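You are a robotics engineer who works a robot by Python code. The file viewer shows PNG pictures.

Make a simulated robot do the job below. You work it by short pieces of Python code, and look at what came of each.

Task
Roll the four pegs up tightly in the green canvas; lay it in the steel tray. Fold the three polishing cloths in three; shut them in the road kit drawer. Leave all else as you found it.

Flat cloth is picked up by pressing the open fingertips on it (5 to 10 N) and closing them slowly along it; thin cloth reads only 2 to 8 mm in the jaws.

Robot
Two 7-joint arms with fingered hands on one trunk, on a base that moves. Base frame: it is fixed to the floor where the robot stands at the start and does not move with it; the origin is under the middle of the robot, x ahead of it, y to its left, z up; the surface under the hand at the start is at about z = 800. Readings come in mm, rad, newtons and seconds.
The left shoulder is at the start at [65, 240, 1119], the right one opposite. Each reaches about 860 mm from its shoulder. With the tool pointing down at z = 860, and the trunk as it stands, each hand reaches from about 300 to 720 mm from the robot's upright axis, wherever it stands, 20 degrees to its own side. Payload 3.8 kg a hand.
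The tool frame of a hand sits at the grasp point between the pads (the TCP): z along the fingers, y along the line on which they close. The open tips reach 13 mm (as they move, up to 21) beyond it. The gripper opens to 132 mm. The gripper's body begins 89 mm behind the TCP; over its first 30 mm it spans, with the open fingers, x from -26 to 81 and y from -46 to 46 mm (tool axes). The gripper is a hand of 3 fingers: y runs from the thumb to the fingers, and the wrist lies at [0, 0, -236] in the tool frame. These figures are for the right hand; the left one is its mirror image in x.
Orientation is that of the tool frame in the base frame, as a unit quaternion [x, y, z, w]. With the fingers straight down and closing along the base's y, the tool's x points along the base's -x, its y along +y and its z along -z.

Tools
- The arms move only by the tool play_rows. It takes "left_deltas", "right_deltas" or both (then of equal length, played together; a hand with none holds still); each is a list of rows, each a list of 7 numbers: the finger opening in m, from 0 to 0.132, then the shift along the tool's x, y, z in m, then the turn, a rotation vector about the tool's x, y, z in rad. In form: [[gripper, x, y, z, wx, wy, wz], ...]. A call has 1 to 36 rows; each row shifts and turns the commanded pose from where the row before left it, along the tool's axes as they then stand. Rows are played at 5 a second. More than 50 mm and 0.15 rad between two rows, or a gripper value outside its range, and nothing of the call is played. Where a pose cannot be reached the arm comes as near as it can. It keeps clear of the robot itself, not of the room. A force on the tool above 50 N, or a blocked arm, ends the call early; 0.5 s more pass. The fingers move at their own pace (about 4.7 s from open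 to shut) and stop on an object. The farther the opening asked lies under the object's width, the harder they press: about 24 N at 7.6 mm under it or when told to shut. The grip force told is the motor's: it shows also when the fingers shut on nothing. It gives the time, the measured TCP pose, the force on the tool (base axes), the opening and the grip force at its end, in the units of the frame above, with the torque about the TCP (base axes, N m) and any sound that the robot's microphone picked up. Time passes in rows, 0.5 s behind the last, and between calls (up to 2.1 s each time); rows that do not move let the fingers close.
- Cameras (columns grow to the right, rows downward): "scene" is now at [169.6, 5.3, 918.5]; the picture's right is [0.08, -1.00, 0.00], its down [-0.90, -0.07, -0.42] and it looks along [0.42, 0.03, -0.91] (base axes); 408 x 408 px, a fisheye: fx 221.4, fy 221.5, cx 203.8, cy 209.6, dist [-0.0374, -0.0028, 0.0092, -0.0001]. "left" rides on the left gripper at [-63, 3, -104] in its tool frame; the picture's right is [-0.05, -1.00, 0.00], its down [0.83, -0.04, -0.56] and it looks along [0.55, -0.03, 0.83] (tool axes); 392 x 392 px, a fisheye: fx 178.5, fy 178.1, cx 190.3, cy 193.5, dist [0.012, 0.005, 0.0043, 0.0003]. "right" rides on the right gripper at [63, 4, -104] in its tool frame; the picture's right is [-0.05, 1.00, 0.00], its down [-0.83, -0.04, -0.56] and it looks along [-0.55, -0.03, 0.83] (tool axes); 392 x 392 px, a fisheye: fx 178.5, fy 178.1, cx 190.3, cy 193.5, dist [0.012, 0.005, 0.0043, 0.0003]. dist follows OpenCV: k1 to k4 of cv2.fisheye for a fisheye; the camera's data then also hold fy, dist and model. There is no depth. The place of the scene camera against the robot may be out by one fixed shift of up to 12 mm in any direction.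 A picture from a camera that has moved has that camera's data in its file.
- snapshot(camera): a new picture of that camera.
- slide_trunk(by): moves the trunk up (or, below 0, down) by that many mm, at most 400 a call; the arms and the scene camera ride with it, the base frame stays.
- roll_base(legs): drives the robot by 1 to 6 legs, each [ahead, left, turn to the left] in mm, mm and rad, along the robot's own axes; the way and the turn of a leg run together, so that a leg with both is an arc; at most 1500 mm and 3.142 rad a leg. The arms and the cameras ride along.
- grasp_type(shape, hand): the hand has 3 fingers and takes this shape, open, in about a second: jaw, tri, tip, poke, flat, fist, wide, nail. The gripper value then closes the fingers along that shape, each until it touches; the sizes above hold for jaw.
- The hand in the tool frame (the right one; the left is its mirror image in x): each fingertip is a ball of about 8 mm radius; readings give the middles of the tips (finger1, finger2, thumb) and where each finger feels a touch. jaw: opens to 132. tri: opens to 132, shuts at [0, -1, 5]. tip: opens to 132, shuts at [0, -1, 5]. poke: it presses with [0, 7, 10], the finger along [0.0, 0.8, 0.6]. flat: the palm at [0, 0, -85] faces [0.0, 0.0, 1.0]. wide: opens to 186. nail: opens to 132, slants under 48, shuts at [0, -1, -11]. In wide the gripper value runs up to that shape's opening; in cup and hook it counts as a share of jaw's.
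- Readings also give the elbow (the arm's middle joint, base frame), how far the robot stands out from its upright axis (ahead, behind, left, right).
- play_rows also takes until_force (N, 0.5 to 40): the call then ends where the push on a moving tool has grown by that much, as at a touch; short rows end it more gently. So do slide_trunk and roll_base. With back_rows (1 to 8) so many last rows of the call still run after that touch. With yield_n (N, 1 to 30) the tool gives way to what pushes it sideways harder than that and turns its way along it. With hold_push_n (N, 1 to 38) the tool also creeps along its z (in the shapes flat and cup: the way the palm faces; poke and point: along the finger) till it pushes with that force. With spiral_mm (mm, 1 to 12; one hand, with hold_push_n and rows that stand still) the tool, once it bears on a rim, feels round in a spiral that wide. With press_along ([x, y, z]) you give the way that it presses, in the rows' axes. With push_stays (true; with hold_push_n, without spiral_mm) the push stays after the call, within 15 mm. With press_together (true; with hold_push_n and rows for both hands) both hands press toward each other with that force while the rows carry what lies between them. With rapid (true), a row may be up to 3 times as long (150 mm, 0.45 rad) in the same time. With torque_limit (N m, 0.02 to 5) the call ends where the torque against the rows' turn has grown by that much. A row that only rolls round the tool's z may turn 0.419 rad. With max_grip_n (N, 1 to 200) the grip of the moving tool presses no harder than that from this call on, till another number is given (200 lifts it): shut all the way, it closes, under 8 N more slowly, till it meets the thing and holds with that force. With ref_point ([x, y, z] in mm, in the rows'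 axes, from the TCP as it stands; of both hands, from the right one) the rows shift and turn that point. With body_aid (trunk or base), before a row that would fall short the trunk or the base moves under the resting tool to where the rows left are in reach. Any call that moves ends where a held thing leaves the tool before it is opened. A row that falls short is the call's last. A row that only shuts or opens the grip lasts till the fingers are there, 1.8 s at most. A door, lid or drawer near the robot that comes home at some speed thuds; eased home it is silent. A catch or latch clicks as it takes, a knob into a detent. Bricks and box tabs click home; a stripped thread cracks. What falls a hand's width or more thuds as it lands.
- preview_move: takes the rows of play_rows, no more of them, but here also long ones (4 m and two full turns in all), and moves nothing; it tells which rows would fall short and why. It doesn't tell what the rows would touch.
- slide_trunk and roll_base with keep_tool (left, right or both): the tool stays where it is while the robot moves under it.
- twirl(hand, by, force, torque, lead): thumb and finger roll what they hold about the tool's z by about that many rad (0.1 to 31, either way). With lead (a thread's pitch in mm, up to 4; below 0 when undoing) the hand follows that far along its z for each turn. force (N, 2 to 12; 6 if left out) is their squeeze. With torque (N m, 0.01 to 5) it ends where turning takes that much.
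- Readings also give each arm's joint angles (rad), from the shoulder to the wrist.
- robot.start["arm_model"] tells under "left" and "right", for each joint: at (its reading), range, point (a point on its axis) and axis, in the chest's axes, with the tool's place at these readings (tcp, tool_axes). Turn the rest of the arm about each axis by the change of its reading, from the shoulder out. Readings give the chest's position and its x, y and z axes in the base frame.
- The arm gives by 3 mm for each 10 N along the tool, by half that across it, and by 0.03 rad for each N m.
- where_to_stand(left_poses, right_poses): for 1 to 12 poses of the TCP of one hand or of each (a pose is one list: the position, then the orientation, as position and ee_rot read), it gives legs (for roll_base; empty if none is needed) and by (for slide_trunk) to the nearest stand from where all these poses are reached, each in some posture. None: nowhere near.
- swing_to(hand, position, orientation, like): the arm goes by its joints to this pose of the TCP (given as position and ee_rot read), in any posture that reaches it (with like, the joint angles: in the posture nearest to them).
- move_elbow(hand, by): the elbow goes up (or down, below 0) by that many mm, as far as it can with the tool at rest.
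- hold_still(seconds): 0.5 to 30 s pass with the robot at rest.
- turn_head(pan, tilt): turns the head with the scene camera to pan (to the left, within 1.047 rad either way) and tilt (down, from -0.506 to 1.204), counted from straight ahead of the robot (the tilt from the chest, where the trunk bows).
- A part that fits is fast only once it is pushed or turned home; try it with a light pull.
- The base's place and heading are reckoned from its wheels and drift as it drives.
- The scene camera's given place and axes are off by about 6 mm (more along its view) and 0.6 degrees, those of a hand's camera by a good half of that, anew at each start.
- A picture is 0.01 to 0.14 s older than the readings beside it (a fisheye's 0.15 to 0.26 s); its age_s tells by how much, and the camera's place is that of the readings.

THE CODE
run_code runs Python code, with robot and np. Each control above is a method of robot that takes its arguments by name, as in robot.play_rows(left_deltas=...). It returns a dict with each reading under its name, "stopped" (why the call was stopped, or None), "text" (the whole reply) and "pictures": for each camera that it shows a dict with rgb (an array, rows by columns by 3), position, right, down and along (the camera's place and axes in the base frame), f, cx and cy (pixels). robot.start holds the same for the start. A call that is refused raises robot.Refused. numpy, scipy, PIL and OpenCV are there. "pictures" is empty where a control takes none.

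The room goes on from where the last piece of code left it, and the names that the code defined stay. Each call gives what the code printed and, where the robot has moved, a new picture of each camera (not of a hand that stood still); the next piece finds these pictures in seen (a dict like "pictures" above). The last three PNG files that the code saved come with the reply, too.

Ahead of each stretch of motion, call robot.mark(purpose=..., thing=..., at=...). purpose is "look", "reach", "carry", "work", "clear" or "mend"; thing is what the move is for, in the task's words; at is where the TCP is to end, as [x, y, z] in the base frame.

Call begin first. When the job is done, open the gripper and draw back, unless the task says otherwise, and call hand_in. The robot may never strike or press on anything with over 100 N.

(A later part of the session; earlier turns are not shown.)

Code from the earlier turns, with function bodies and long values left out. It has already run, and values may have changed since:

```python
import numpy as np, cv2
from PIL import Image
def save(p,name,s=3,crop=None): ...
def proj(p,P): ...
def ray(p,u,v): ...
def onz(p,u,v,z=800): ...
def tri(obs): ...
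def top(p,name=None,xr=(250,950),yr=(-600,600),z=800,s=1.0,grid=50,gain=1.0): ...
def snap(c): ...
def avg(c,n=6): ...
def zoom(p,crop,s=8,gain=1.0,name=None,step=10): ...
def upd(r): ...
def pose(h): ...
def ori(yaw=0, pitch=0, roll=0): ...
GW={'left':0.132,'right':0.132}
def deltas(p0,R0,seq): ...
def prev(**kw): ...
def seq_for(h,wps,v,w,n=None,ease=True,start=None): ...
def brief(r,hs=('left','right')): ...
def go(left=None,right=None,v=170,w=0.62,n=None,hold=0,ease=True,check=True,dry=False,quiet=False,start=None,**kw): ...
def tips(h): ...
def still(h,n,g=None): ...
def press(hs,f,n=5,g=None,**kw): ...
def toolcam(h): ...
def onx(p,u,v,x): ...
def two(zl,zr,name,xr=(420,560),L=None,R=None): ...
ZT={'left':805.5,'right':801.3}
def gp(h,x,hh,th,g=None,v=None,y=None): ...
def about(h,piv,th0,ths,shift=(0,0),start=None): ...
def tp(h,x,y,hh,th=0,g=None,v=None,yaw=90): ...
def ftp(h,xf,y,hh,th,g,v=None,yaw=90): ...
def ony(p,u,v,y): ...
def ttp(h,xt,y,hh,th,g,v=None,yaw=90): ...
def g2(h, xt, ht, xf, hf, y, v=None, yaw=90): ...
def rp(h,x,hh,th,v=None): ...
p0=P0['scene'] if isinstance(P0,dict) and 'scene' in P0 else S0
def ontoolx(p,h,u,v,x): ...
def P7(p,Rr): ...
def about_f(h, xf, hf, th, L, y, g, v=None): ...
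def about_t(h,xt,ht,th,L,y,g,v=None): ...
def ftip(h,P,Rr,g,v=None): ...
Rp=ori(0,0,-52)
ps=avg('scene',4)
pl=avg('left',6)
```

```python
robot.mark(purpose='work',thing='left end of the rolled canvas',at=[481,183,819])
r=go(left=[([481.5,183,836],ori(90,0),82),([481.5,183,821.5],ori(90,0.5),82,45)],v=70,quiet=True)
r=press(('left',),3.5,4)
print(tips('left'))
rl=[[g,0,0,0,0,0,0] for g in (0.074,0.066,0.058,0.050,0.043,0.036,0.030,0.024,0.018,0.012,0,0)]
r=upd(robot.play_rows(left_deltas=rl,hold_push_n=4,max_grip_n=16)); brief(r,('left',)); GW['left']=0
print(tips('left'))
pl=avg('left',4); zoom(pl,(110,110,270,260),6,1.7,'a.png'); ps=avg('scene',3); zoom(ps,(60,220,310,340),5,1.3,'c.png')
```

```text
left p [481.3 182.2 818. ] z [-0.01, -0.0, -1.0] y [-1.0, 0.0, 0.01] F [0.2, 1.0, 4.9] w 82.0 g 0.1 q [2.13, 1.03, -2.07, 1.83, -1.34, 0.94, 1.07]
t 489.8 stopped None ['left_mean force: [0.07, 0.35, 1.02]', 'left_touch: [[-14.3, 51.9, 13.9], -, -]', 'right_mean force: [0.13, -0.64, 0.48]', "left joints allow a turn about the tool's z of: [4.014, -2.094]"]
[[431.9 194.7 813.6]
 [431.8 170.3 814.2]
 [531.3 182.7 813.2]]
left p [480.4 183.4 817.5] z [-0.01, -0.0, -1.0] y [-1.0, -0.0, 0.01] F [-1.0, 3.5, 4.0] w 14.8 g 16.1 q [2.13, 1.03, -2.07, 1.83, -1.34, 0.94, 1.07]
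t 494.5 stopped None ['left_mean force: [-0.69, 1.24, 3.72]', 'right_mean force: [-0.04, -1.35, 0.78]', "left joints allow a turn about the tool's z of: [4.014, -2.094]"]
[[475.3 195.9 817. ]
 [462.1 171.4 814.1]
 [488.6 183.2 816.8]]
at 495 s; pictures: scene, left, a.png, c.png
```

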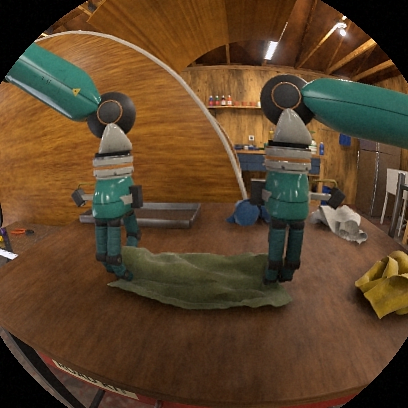

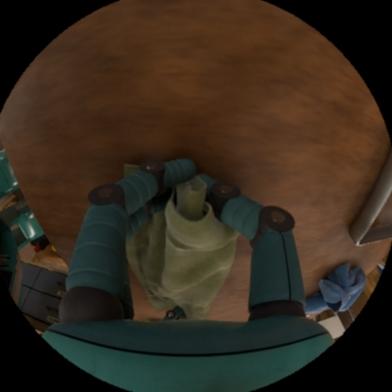

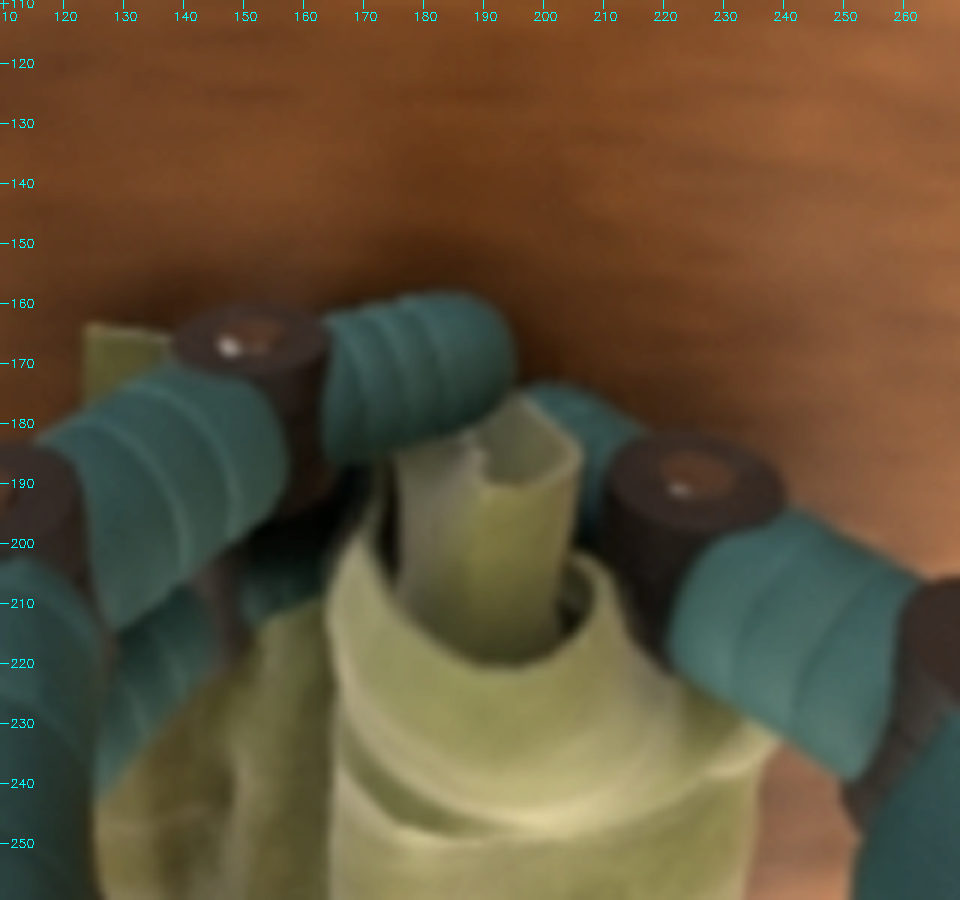

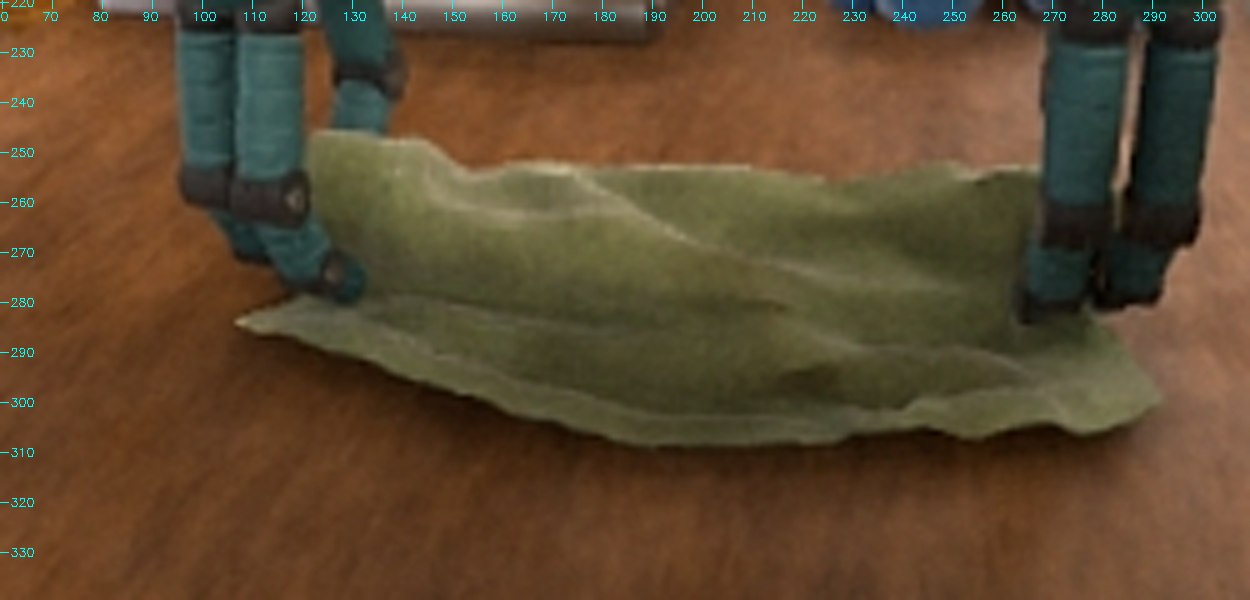

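```python
robot.mark(purpose='carry',thing='rolled canvas with the four pegs',at=[483,178,856])
r=go(left=[([481,182,828],ori(90,0),None),([483,178,856],ori(90,0),None)],right=[([486,-52,825],ori(90,0),None),([486,-48,852],ori(90,0),None)],v=22,hold=3)
print(tips('left'),tips('right'))
pl=avg('left',4); pr=avg('right',4); ps=avg('scene',4)
a=zoom(pl,(110,130,270,320),3.6,1.6); b=zoom(pr,(110,120,270,310),3.6,1.2)
Image.fromarray(np.hstack([a,b])).save('b.png'); zoom(ps,(60,200,310,330),5,1.3,'c.png')
```

```text
left p [483.9 178.2 854.3] z [0.0, -0.0, -1.0] y [-1.0, 0.0, -0.0] F [0.1, 3.1, -1.5] w 6.7 g 15.5 q [2.2, 1.07, -2.04, 1.86, -1.31, 1.0, 1.06]
right p [486.8 -48.1 850.7] z [-0.0, -0.01, -1.0] y [-1.0, 0.0, 0.0] F [0.1, -3.3, -2.1] w 0.0 g 16.1 q [1.62, 0.7, -1.13, 1.67, 1.4, -1.65, -1.85]
t 498.1 stopped None ['left_mean force: [0.04, 3.27, -1.48]', 'right_mean force: [0.11, -3.5, -1.97]', "left joints allow a turn about the tool's z of: [4.014, -2.094]", "right joints allow a turn about the tool's z of: [4.887, -1.047]"]
[[479.4 190.8 852.5]
 [470.2 165.7 849.7]
 [491.  177.3 851.7]] [[484.1 -60.3 846.2]
 [479.7 -36.1 844.9]
 [493.7 -48.2 846.6]]
at 498 s; pictures: scene, right, left, b.png, c.png
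```

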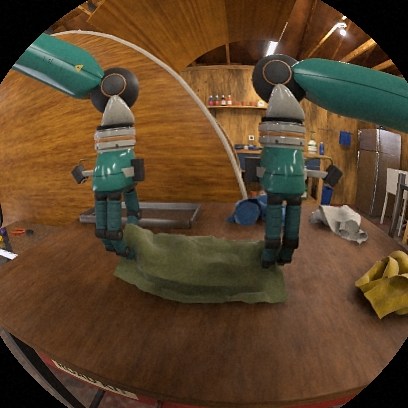

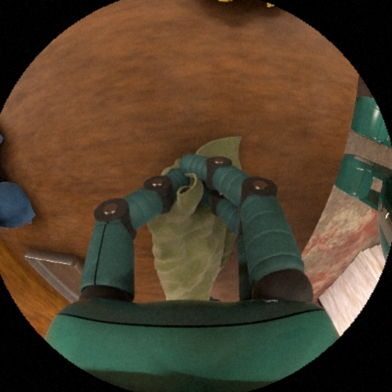

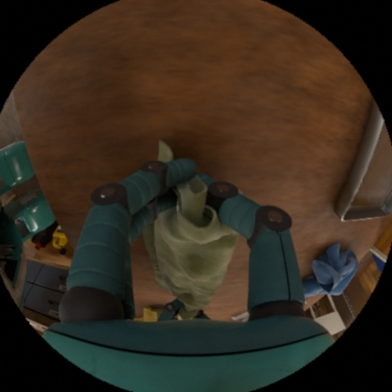

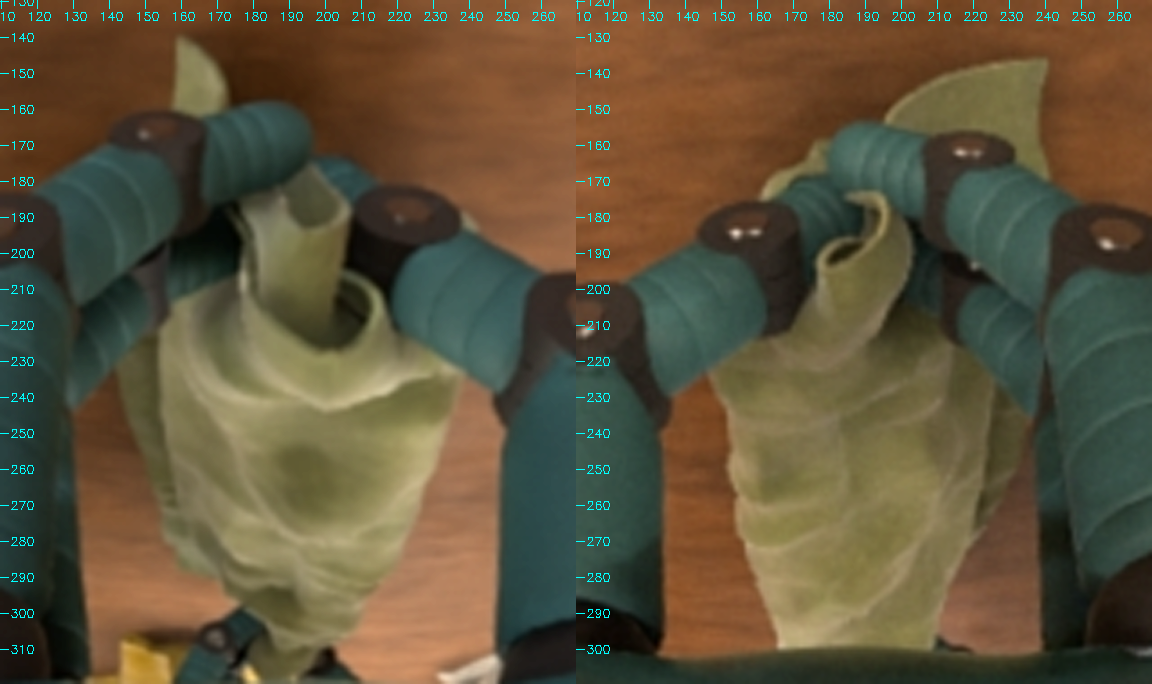

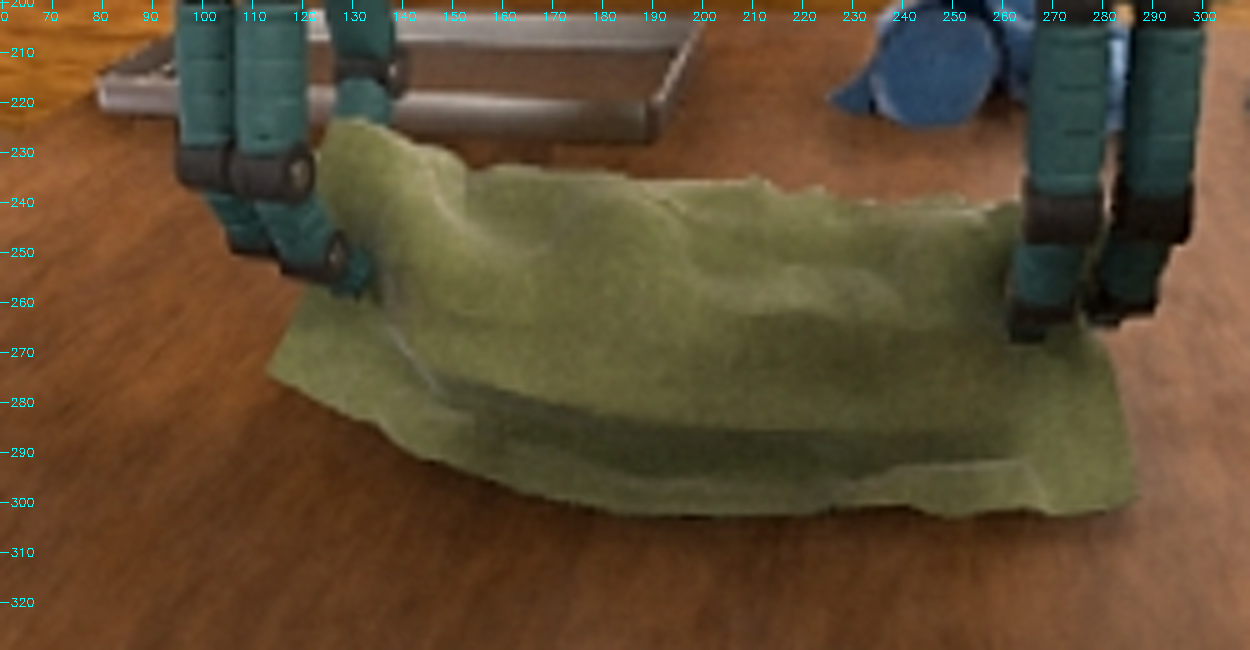

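```python
def reach(h,p,Rr):
    rows=deltas(*pose(h),[(np.array(p,float),Rr,GW[h])])
    t=robot.preview_move(**{h+'_deltas':rows})['text']
    return 'every row is in reach' in t
for th in (15,0,-15,-30,-45):
    out=[]
    for h,y in (('left',115),('right',-111)):
        for z in (820,880):
            lo,hi=500,900
            while hi-lo>8:
                m=(lo+hi)/2
                if reach(h,[m,y,z],ori(90,th)): lo=m
                else: hi=m
            out.append(int(lo))
    print(th,out)
save(p0,'a.png',2.6); print(p0['position'],p0['along'])
```

```text
15 [612, 618, 612, 618]
0 [675, 681, 675, 681]
-15 [737, 743, 737, 743]
-30 [787, 800, 787, 793]
-45 [831, 843, 831, 843]
[169.6   5.3 918.5] [ 0.4  0.  -0.9]
at 498 s; pictures: scene, a.png
```

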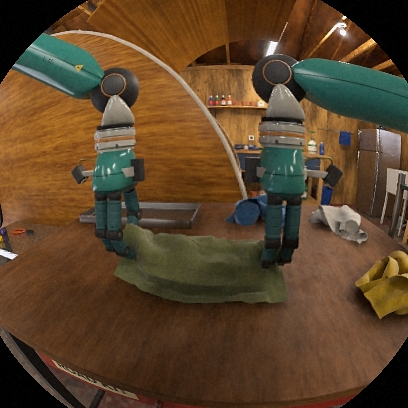

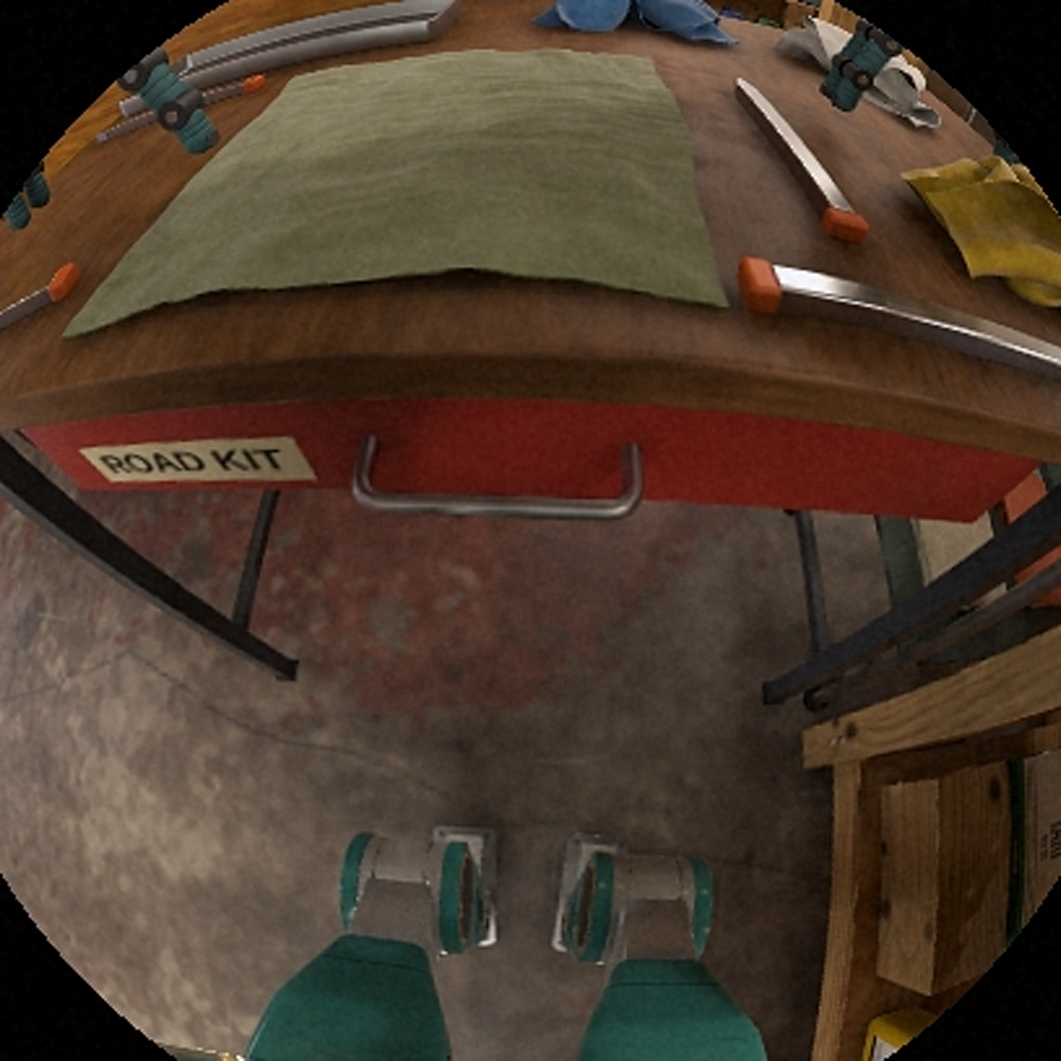

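```python
print('leg foot',onz(p0,111.5,261,0),'knee',onz(p0,140,321,450),'toe',onz(p0,179,318,20))
robot.mark(purpose='carry',thing='rolled canvas with the four pegs',at=[600,403,902])
r=go(left=[([484,178.5,870],ori(90,0),None),([486,150,902],ori(90,0),None)],right=[([486.5,-49,866],ori(90,0),None),([488.5,-77.5,898],ori(90,0),None)],v=55,hold=1)
ps=avg('scene',4); zoom(ps,(60,170,330,330),4.5,1.3,'c.png')
```

```text
leg foot [308.5 430.7   0. ] knee [116.9 136.4 450. ] toe [105.7  98.7  20. ]
left p [486.6 149.3 902.1] z [0.0, -0.0, -1.0] y [-1.0, -0.0, -0.0] F [0.1, 2.6, -1.4] w 6.7 g 16.4 q [2.27, 1.04, -1.97, 1.83, -1.22, 1.1, 1.08]
right p [487.8 -77.2 898.1] z [-0.0, 0.0, -1.0] y [-1.0, 0.0, 0.0] F [0.1, -3.4, -1.9] w 0.0 g 16.0 q [1.66, 0.8, -1.07, 1.73, 1.49, -1.7, -1.87]
t 500.3 stopped None ["left joints allow a turn about the tool's z of: [4.014, -2.269]", "right joints allow a turn about the tool's z of: [4.887, -1.047]"]
at 501 s; pictures: scene, right, left, c.png
```

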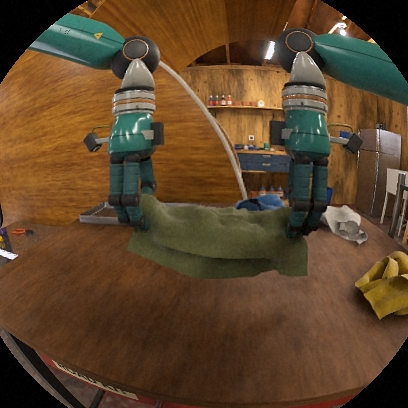

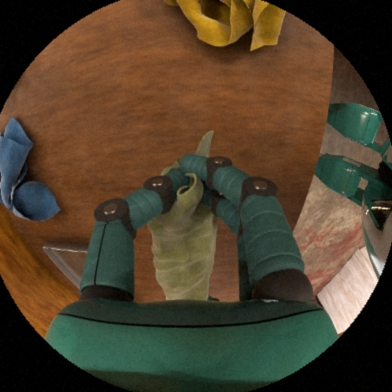

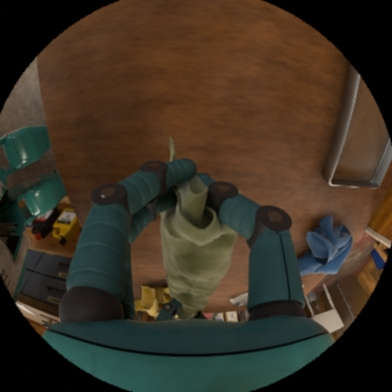

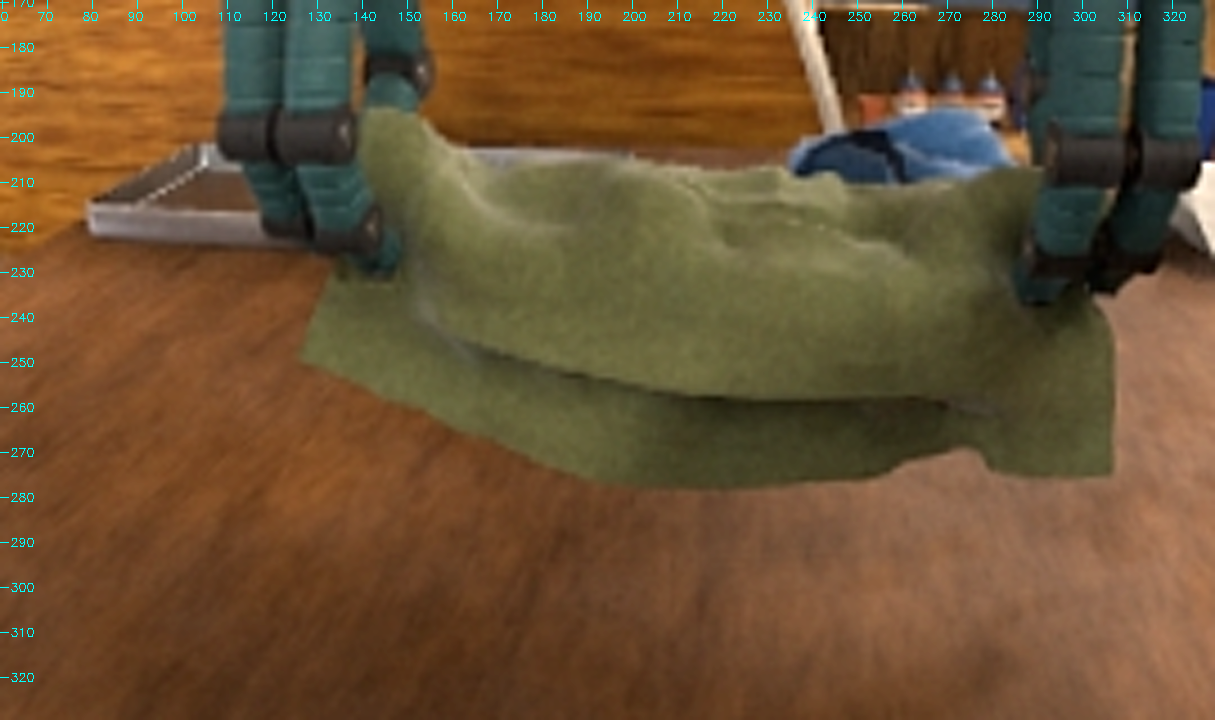

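```python
robot.mark(purpose='carry',thing='rolled canvas with the four pegs',at=[612,429,902])
r=upd(robot.roll_base(legs=[[125,280,0]])); print(r['text'])
ps=avg('scene',5); pl=avg('left',4); pr=avg('right',4)
save(ps,'s.png',2.4)
a=top(pl,None,xr=(640,880),yr=(80,520),z=828,s=2.6,grid=20,gain=1.5); b=top(pr,None,xr=(640,880),yr=(80,520),z=824,s=2.6,grid=20,gain=1.2)
Image.fromarray(np.vstack([a,b])).save('a.png')
```

```text
time_s: 511.8
left_position: [591.3, 380.9, 900.6]
left_ee_rot: [0.709, -0.705, 0.001, 0.0]
left_force: [0.0, 1.5, -1.5]
left_moment: [-0.01, 0.02, -0.02]
left_width: 6.7
left_grip_force: 16.5
left_shape: jaw
left_fingertips: [[-12.6, 4.5, 1.8], [12.5, 13.7, 4.6], [0.9, -7.1, 2.6]]
left_joint angles: [2.265, 1.037, -1.976, 1.833, -1.225, 1.096, 1.082]
left_elbow: [438.0, 604.9, 1263.2]
right_position: [593.9, 153.4, 896.4]
right_ee_rot: [0.708, -0.706, -0.002, -0.001]
right_force: [0.2, -1.9, -1.7]
right_moment: [0.07, 0.03, 0.0]
right_width: 0.0
right_grip_force: 15.9
right_shape: jaw
right_fingertips: [[12.2, 2.7, 4.6], [-12.0, 7.1, 5.8], [0.1, -6.9, 4.1]]
right_joint angles: [1.655, 0.801, -1.073, 1.73, 1.482, -1.691, -1.88]
right_elbow: [476.1, -121.0, 1097.8]
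trunk travel left (down, up): [-422.0, 60.0]
robot x, y, heading: [102.7, 232.0, -0.002]
stands out: [540.0, 280.0, 450.0, 420.0]
chest position: [129.8, 230.0, 1124.5]
chest axes: [[0.936, 0.002, -0.3519], [-0.0021, 1.0, 0.0], [0.3519, 0.0008, 0.936]]
head pan, tilt: [0.152, 0.3]
stops so far: 1
stopped in leg 1: the robot was blocked (the scanner: something stands in the base's way); the commanded pose is now the measured one
at 512 s; pictures: scene, right, left, s.png, a.png
```

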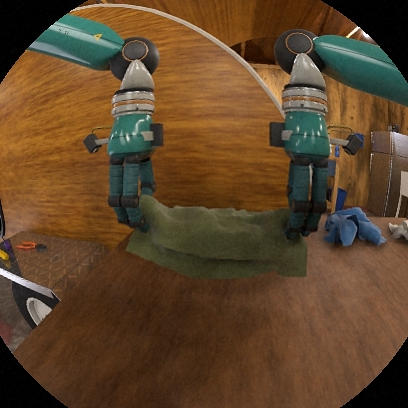

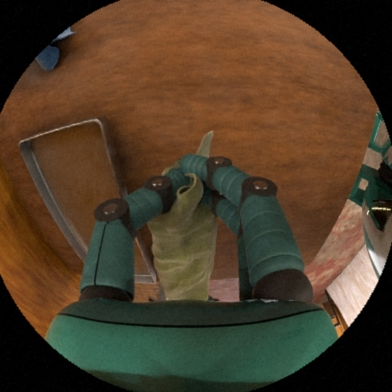

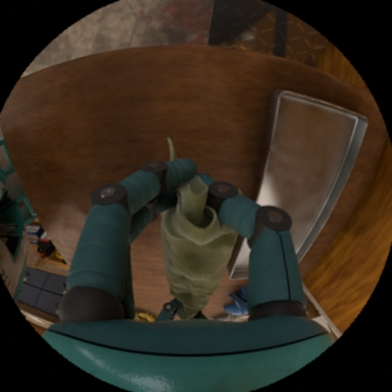

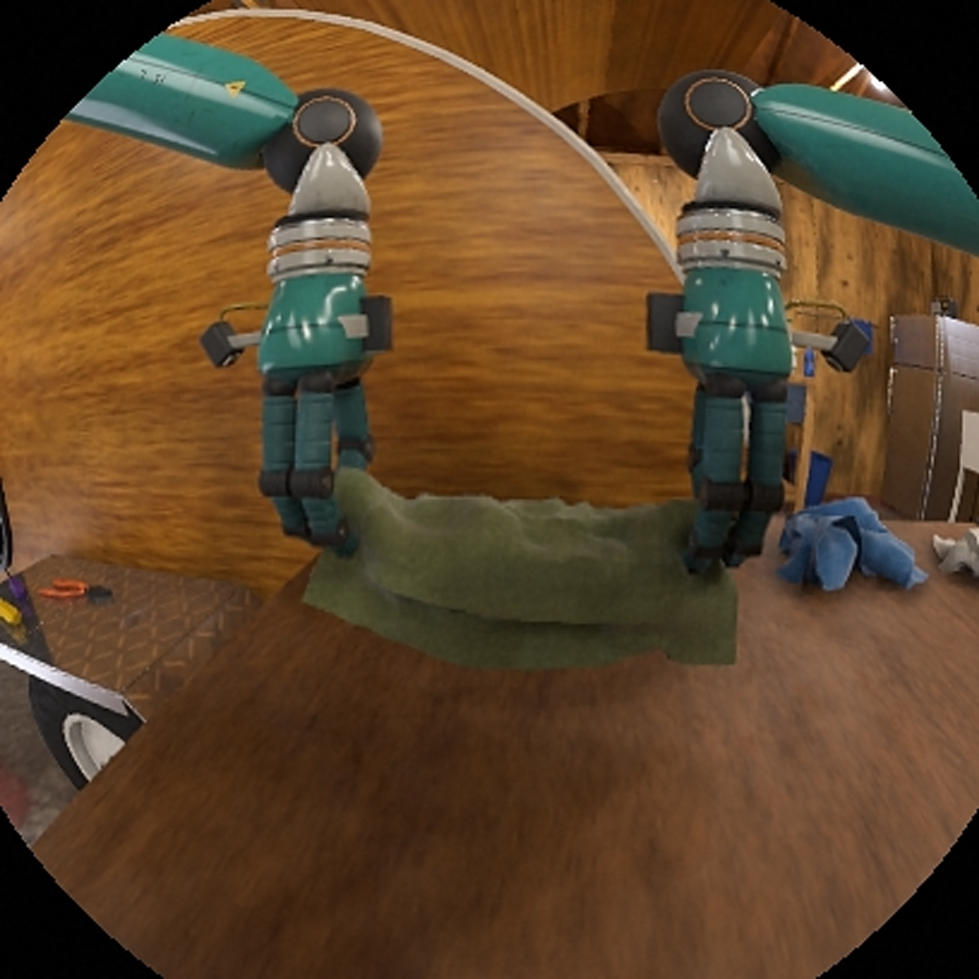

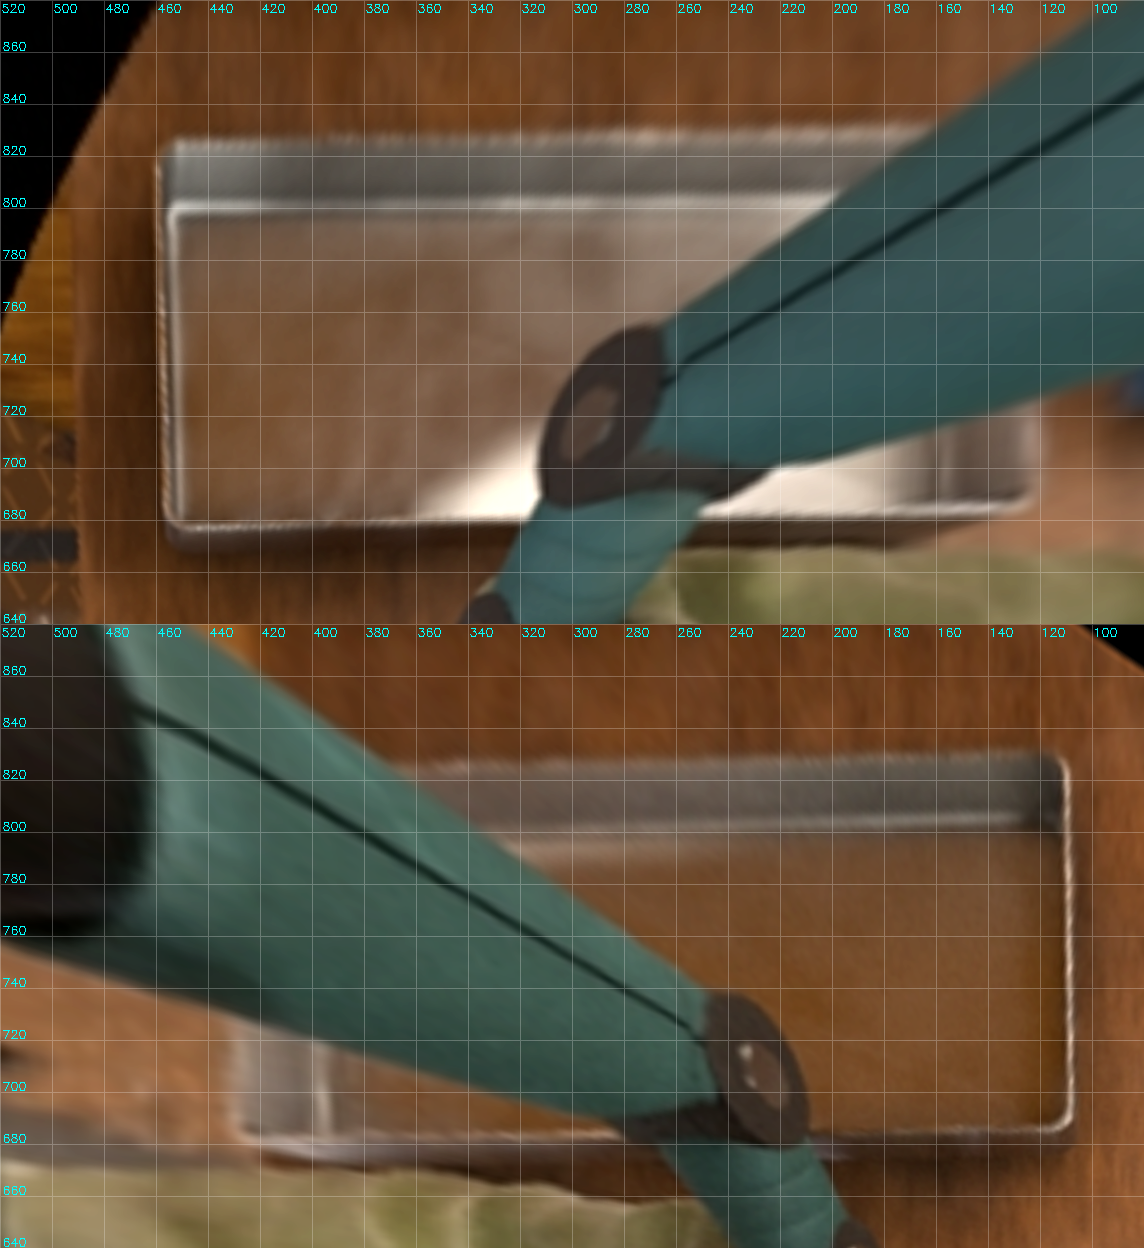

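```python
ZT['left']=810.5; ZT['right']=805.0   # tray floor
YL,YR=384,156
robot.mark(purpose='carry',thing='rolled canvas with the four pegs',at=[790,384,880])
path=[(680,104,-3),(760,102,-11),(790,88,-15),(792,72,-15)]
L=[tp('left',x-1,YL,hh,th) for x,hh,th in path]; R=[tp('right',x+1.5,YR,hh,th) for x,hh,th in path]
r=go(left=L,right=R,v=110,hold=2)
ps=avg('scene',5); pl=avg('left',4); pr=avg('right',4)
a=zoom(pl,(90,100,290,320),3,1.6); b=zoom(pr,(90,100,290,320),3,1.2)
Image.fromarray(np.hstack([a,b])).save('b.png'); zoom(ps,(140,170,310,260),7,1.3,'c.png')
```

```text
left p [789.5 383.5 887.1] z [0.26, -0.0, -0.97] y [-0.97, -0.0, -0.26] F [0.1, -0.8, -1.3] w 5.0 g 16.4 q [2.09, 0.75, -1.92, 1.1, -1.26, 1.02, 0.73]
right p [792.5 155.6 882. ] z [0.26, -0.0, -0.97] y [-0.97, 0.0, -0.26] F [-0.5, -0.4, -1.7] w 0.0 g 6.7 q [1.76, 0.54, -1.13, 0.95, 1.23, -1.43, -2.36]
t 514.8 stopped None ['left_mean force: [0.25, -0.63, -1.47]', 'right_mean force: [-0.23, -0.59, -1.76]', "left joints allow a turn about the tool's z of: [3.665, -2.443]", "right joints allow a turn about the tool's z of: [5.585, -0.524]", 'stops so far: 1']
at 516 s; pictures: scene, right, left, b.png, c.png
```

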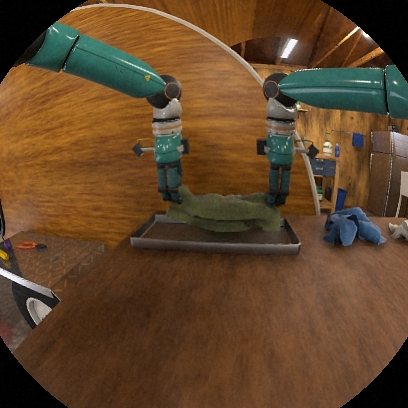

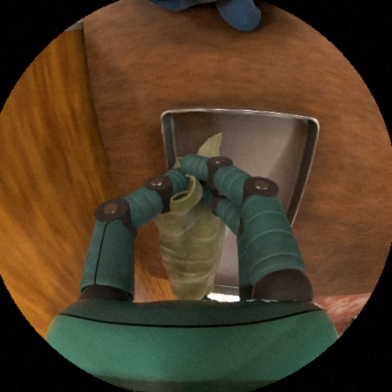

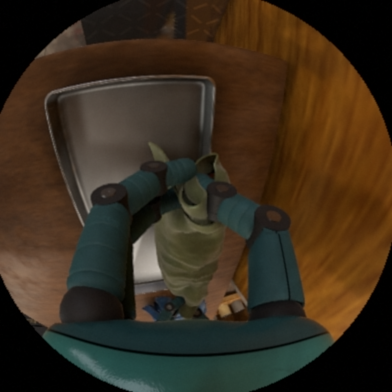

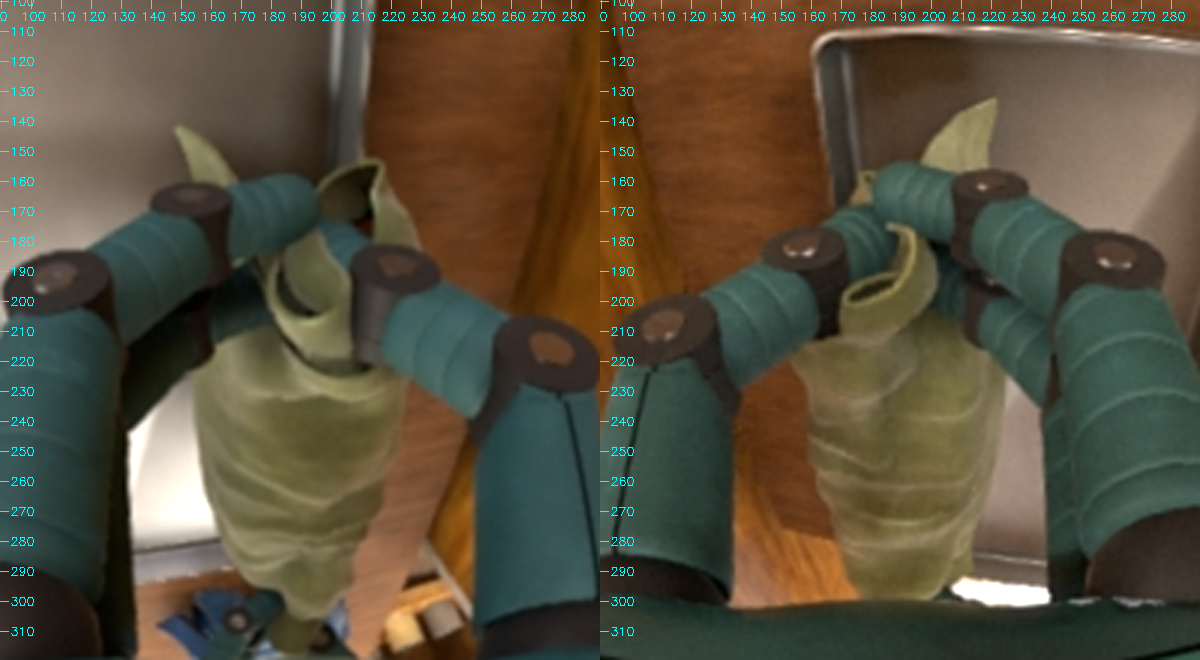

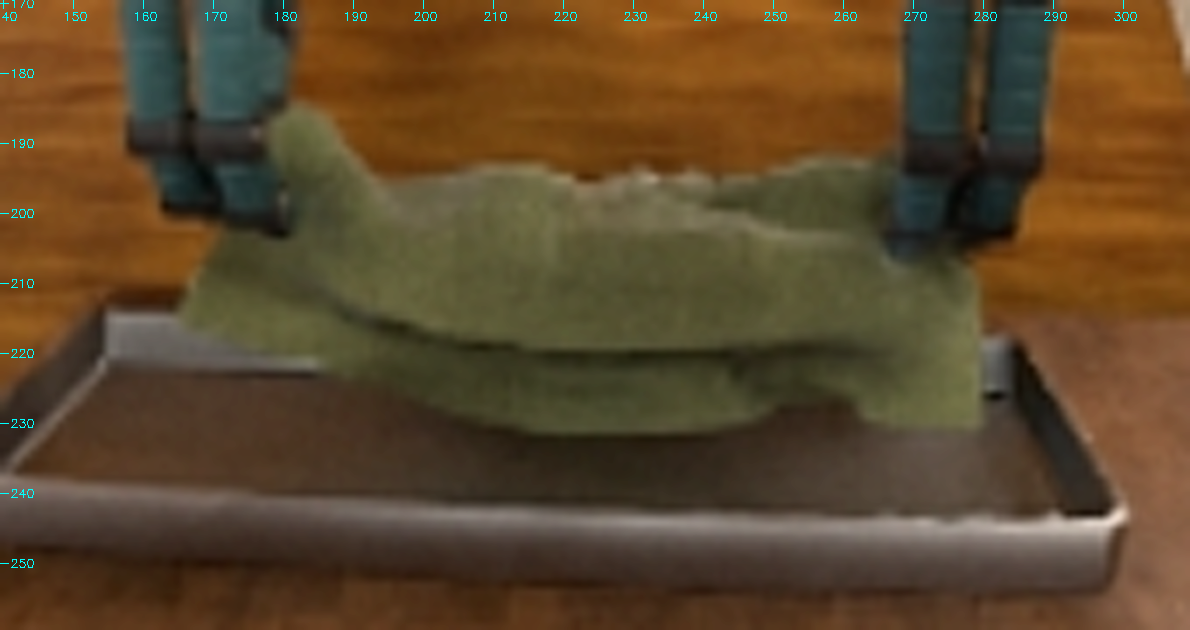

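```python
print([np.round(onx(ps,u,v,772),0) for u,v in ((220,231),(275,230.5),(166,216),(220,220))])
robot.mark(purpose='carry',thing='rolled canvas with the four pegs',at=[750,384,852])
path=[(792,62,-15),(782,54,-13),(765,47,-9),(752,41,-5)]
L=[tp('left',x-1,YL,hh,th) for x,hh,th in path]; R=[tp('right',x+1.5,YR,hh,th) for x,hh,th in path]
r=go(left=L,right=R,v=35,hold=3)
ps=avg('scene',5); pl=avg('left',4); pr=avg('right',4)
a=zoom(pl,(90,100,290,320),3,1.6); b=zoom(pr,(90,100,290,320),3,1.2)
Image.fromarray(np.hstack([a,b])).save('b.png'); zoom(ps,(130,180,310,270),7,1.3,'c.png')
```

```text
[array([772., 281., 809.]), array([772., 157., 817.]), array([772., 405., 838.]), array([772., 282., 836.])]
left p [751.1 384.1 856.6] z [0.08, 0.0, -1.0] y [-1.0, -0.0, -0.08] F [0.0, -0.1, -0.8] w 3.9 g 16.4 q [2.04, 0.73, -1.89, 1.07, -1.17, 1.15, 0.66]
right p [752.7 156.2 850. ] z [0.09, 0.0, -1.0] y [-1.0, 0.0, -0.09] F [0.1, -0.4, -1.5] w 0.0 g 7.3 q [1.73, 0.52, -1.14, 0.93, 1.33, -1.51, -2.38]
t 518.4 stopped None ['left_mean force: [0.12, -0.1, -0.97]', 'right_mean force: [-0.03, -0.56, -1.54]', "left joints allow a turn about the tool's z of: [3.665, -2.443]", "right joints allow a turn about the tool's z of: [5.585, -0.524]", 'stops so far: 1']
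at 518 s; pictures: scene, right, left, b.png, c.png
```

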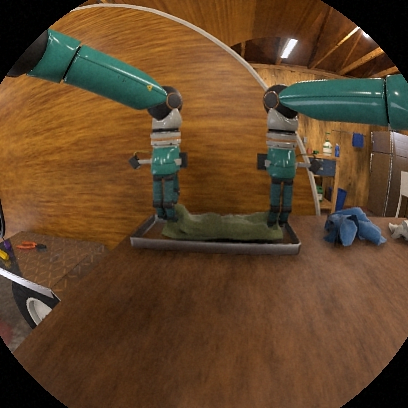

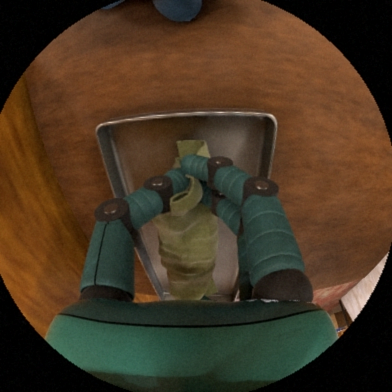

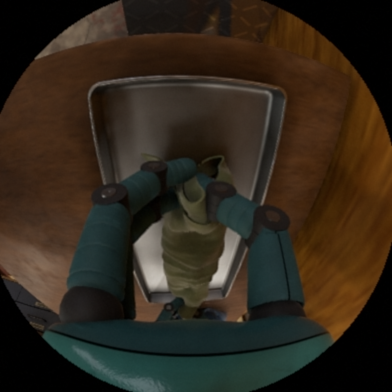

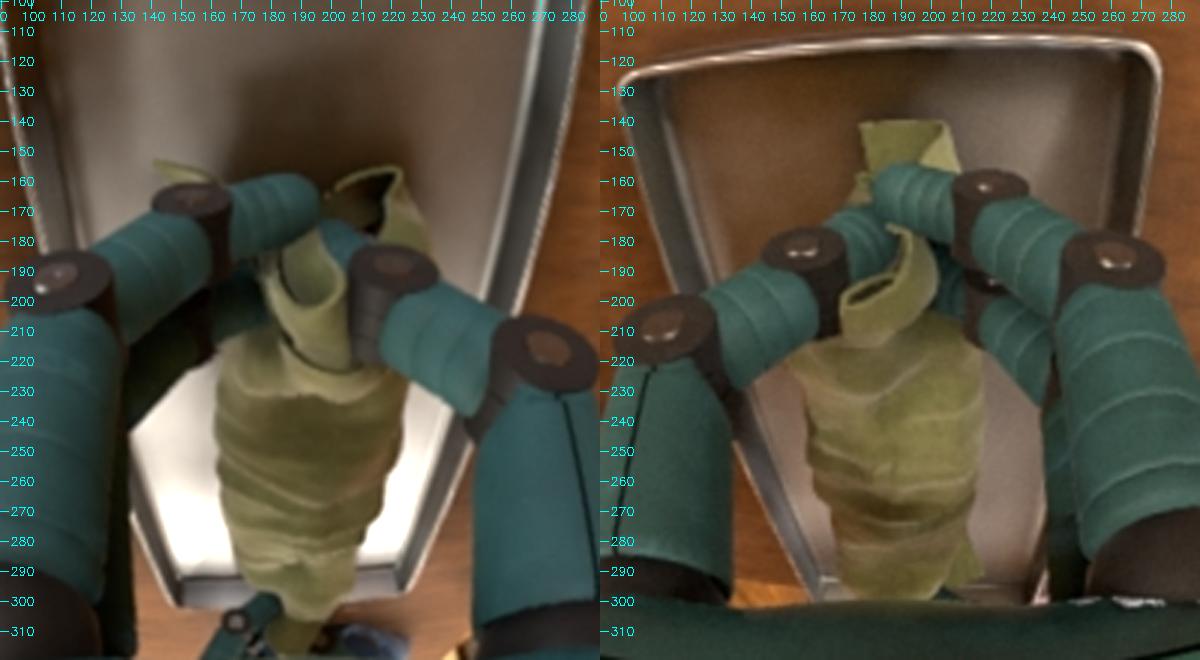

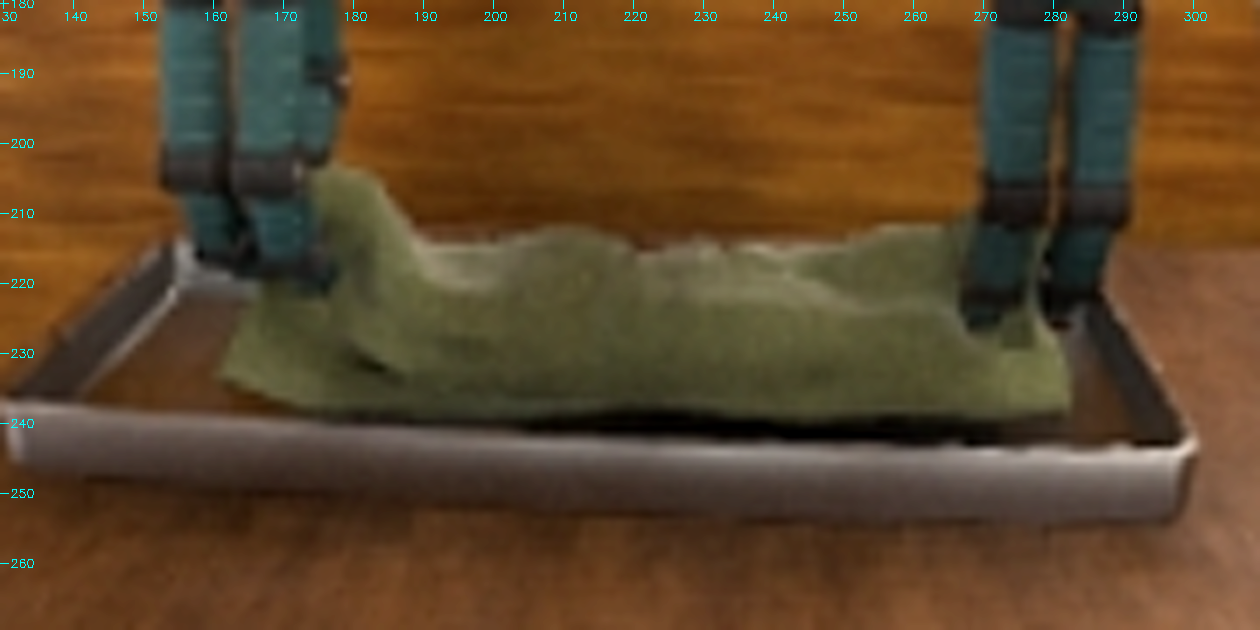

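```python
robot.mark(purpose='carry',thing='rolled canvas with the four pegs',at=[724,384,838])
path=[(741,36,-1),(730,30,4),(723,24,8)]
L=[tp('left',x-1,YL+i,hh,th) for i,(x,hh,th) in enumerate(path)]; R=[tp('right',x+1.5,YR-i,hh-3,th) for i,(x,hh,th) in enumerate(path)]
r=go(left=L,right=R,v=25,hold=3)
ps=avg('scene',5); pl=avg('left',4); pr=avg('right',4)
a=zoom(pl,(90,100,290,320),3,1.6); b=zoom(pr,(90,100,290,320),3,1.2)
Image.fromarray(np.hstack([a,b])).save('b.png'); zoom(ps,(130,180,310,270),7,1.3,'c.png')
```

```text
left p [722.2 386.2 839.3] z [-0.14, -0.0, -0.99] y [-0.99, 0.01, 0.14] F [0.1, 1.0, 0.3] w 3.4 g 16.0 q [1.96, 0.64, -1.85, 0.85, -1.04, 1.37, 0.51]
right p [724.6 154.  831.6] z [-0.14, -0.0, -0.99] y [-0.99, 0.0, 0.14] F [0.3, -0.8, 2.0] w 0.0 g 16.0 q [1.75, 0.39, -1.12, 0.63, 1.43, -1.65, -2.55]
t 521.3 stopped None ['left_mean force: [0.22, 0.93, 0.17]', 'right_mean force: [0.47, -0.94, 1.86]', "left joints allow a turn about the tool's z of: [3.491, -2.618]", "right joints allow a turn about the tool's z of: [5.585, -0.349]", 'stops so far: 1']
at 521 s; pictures: scene, right, left, b.png, c.png
```

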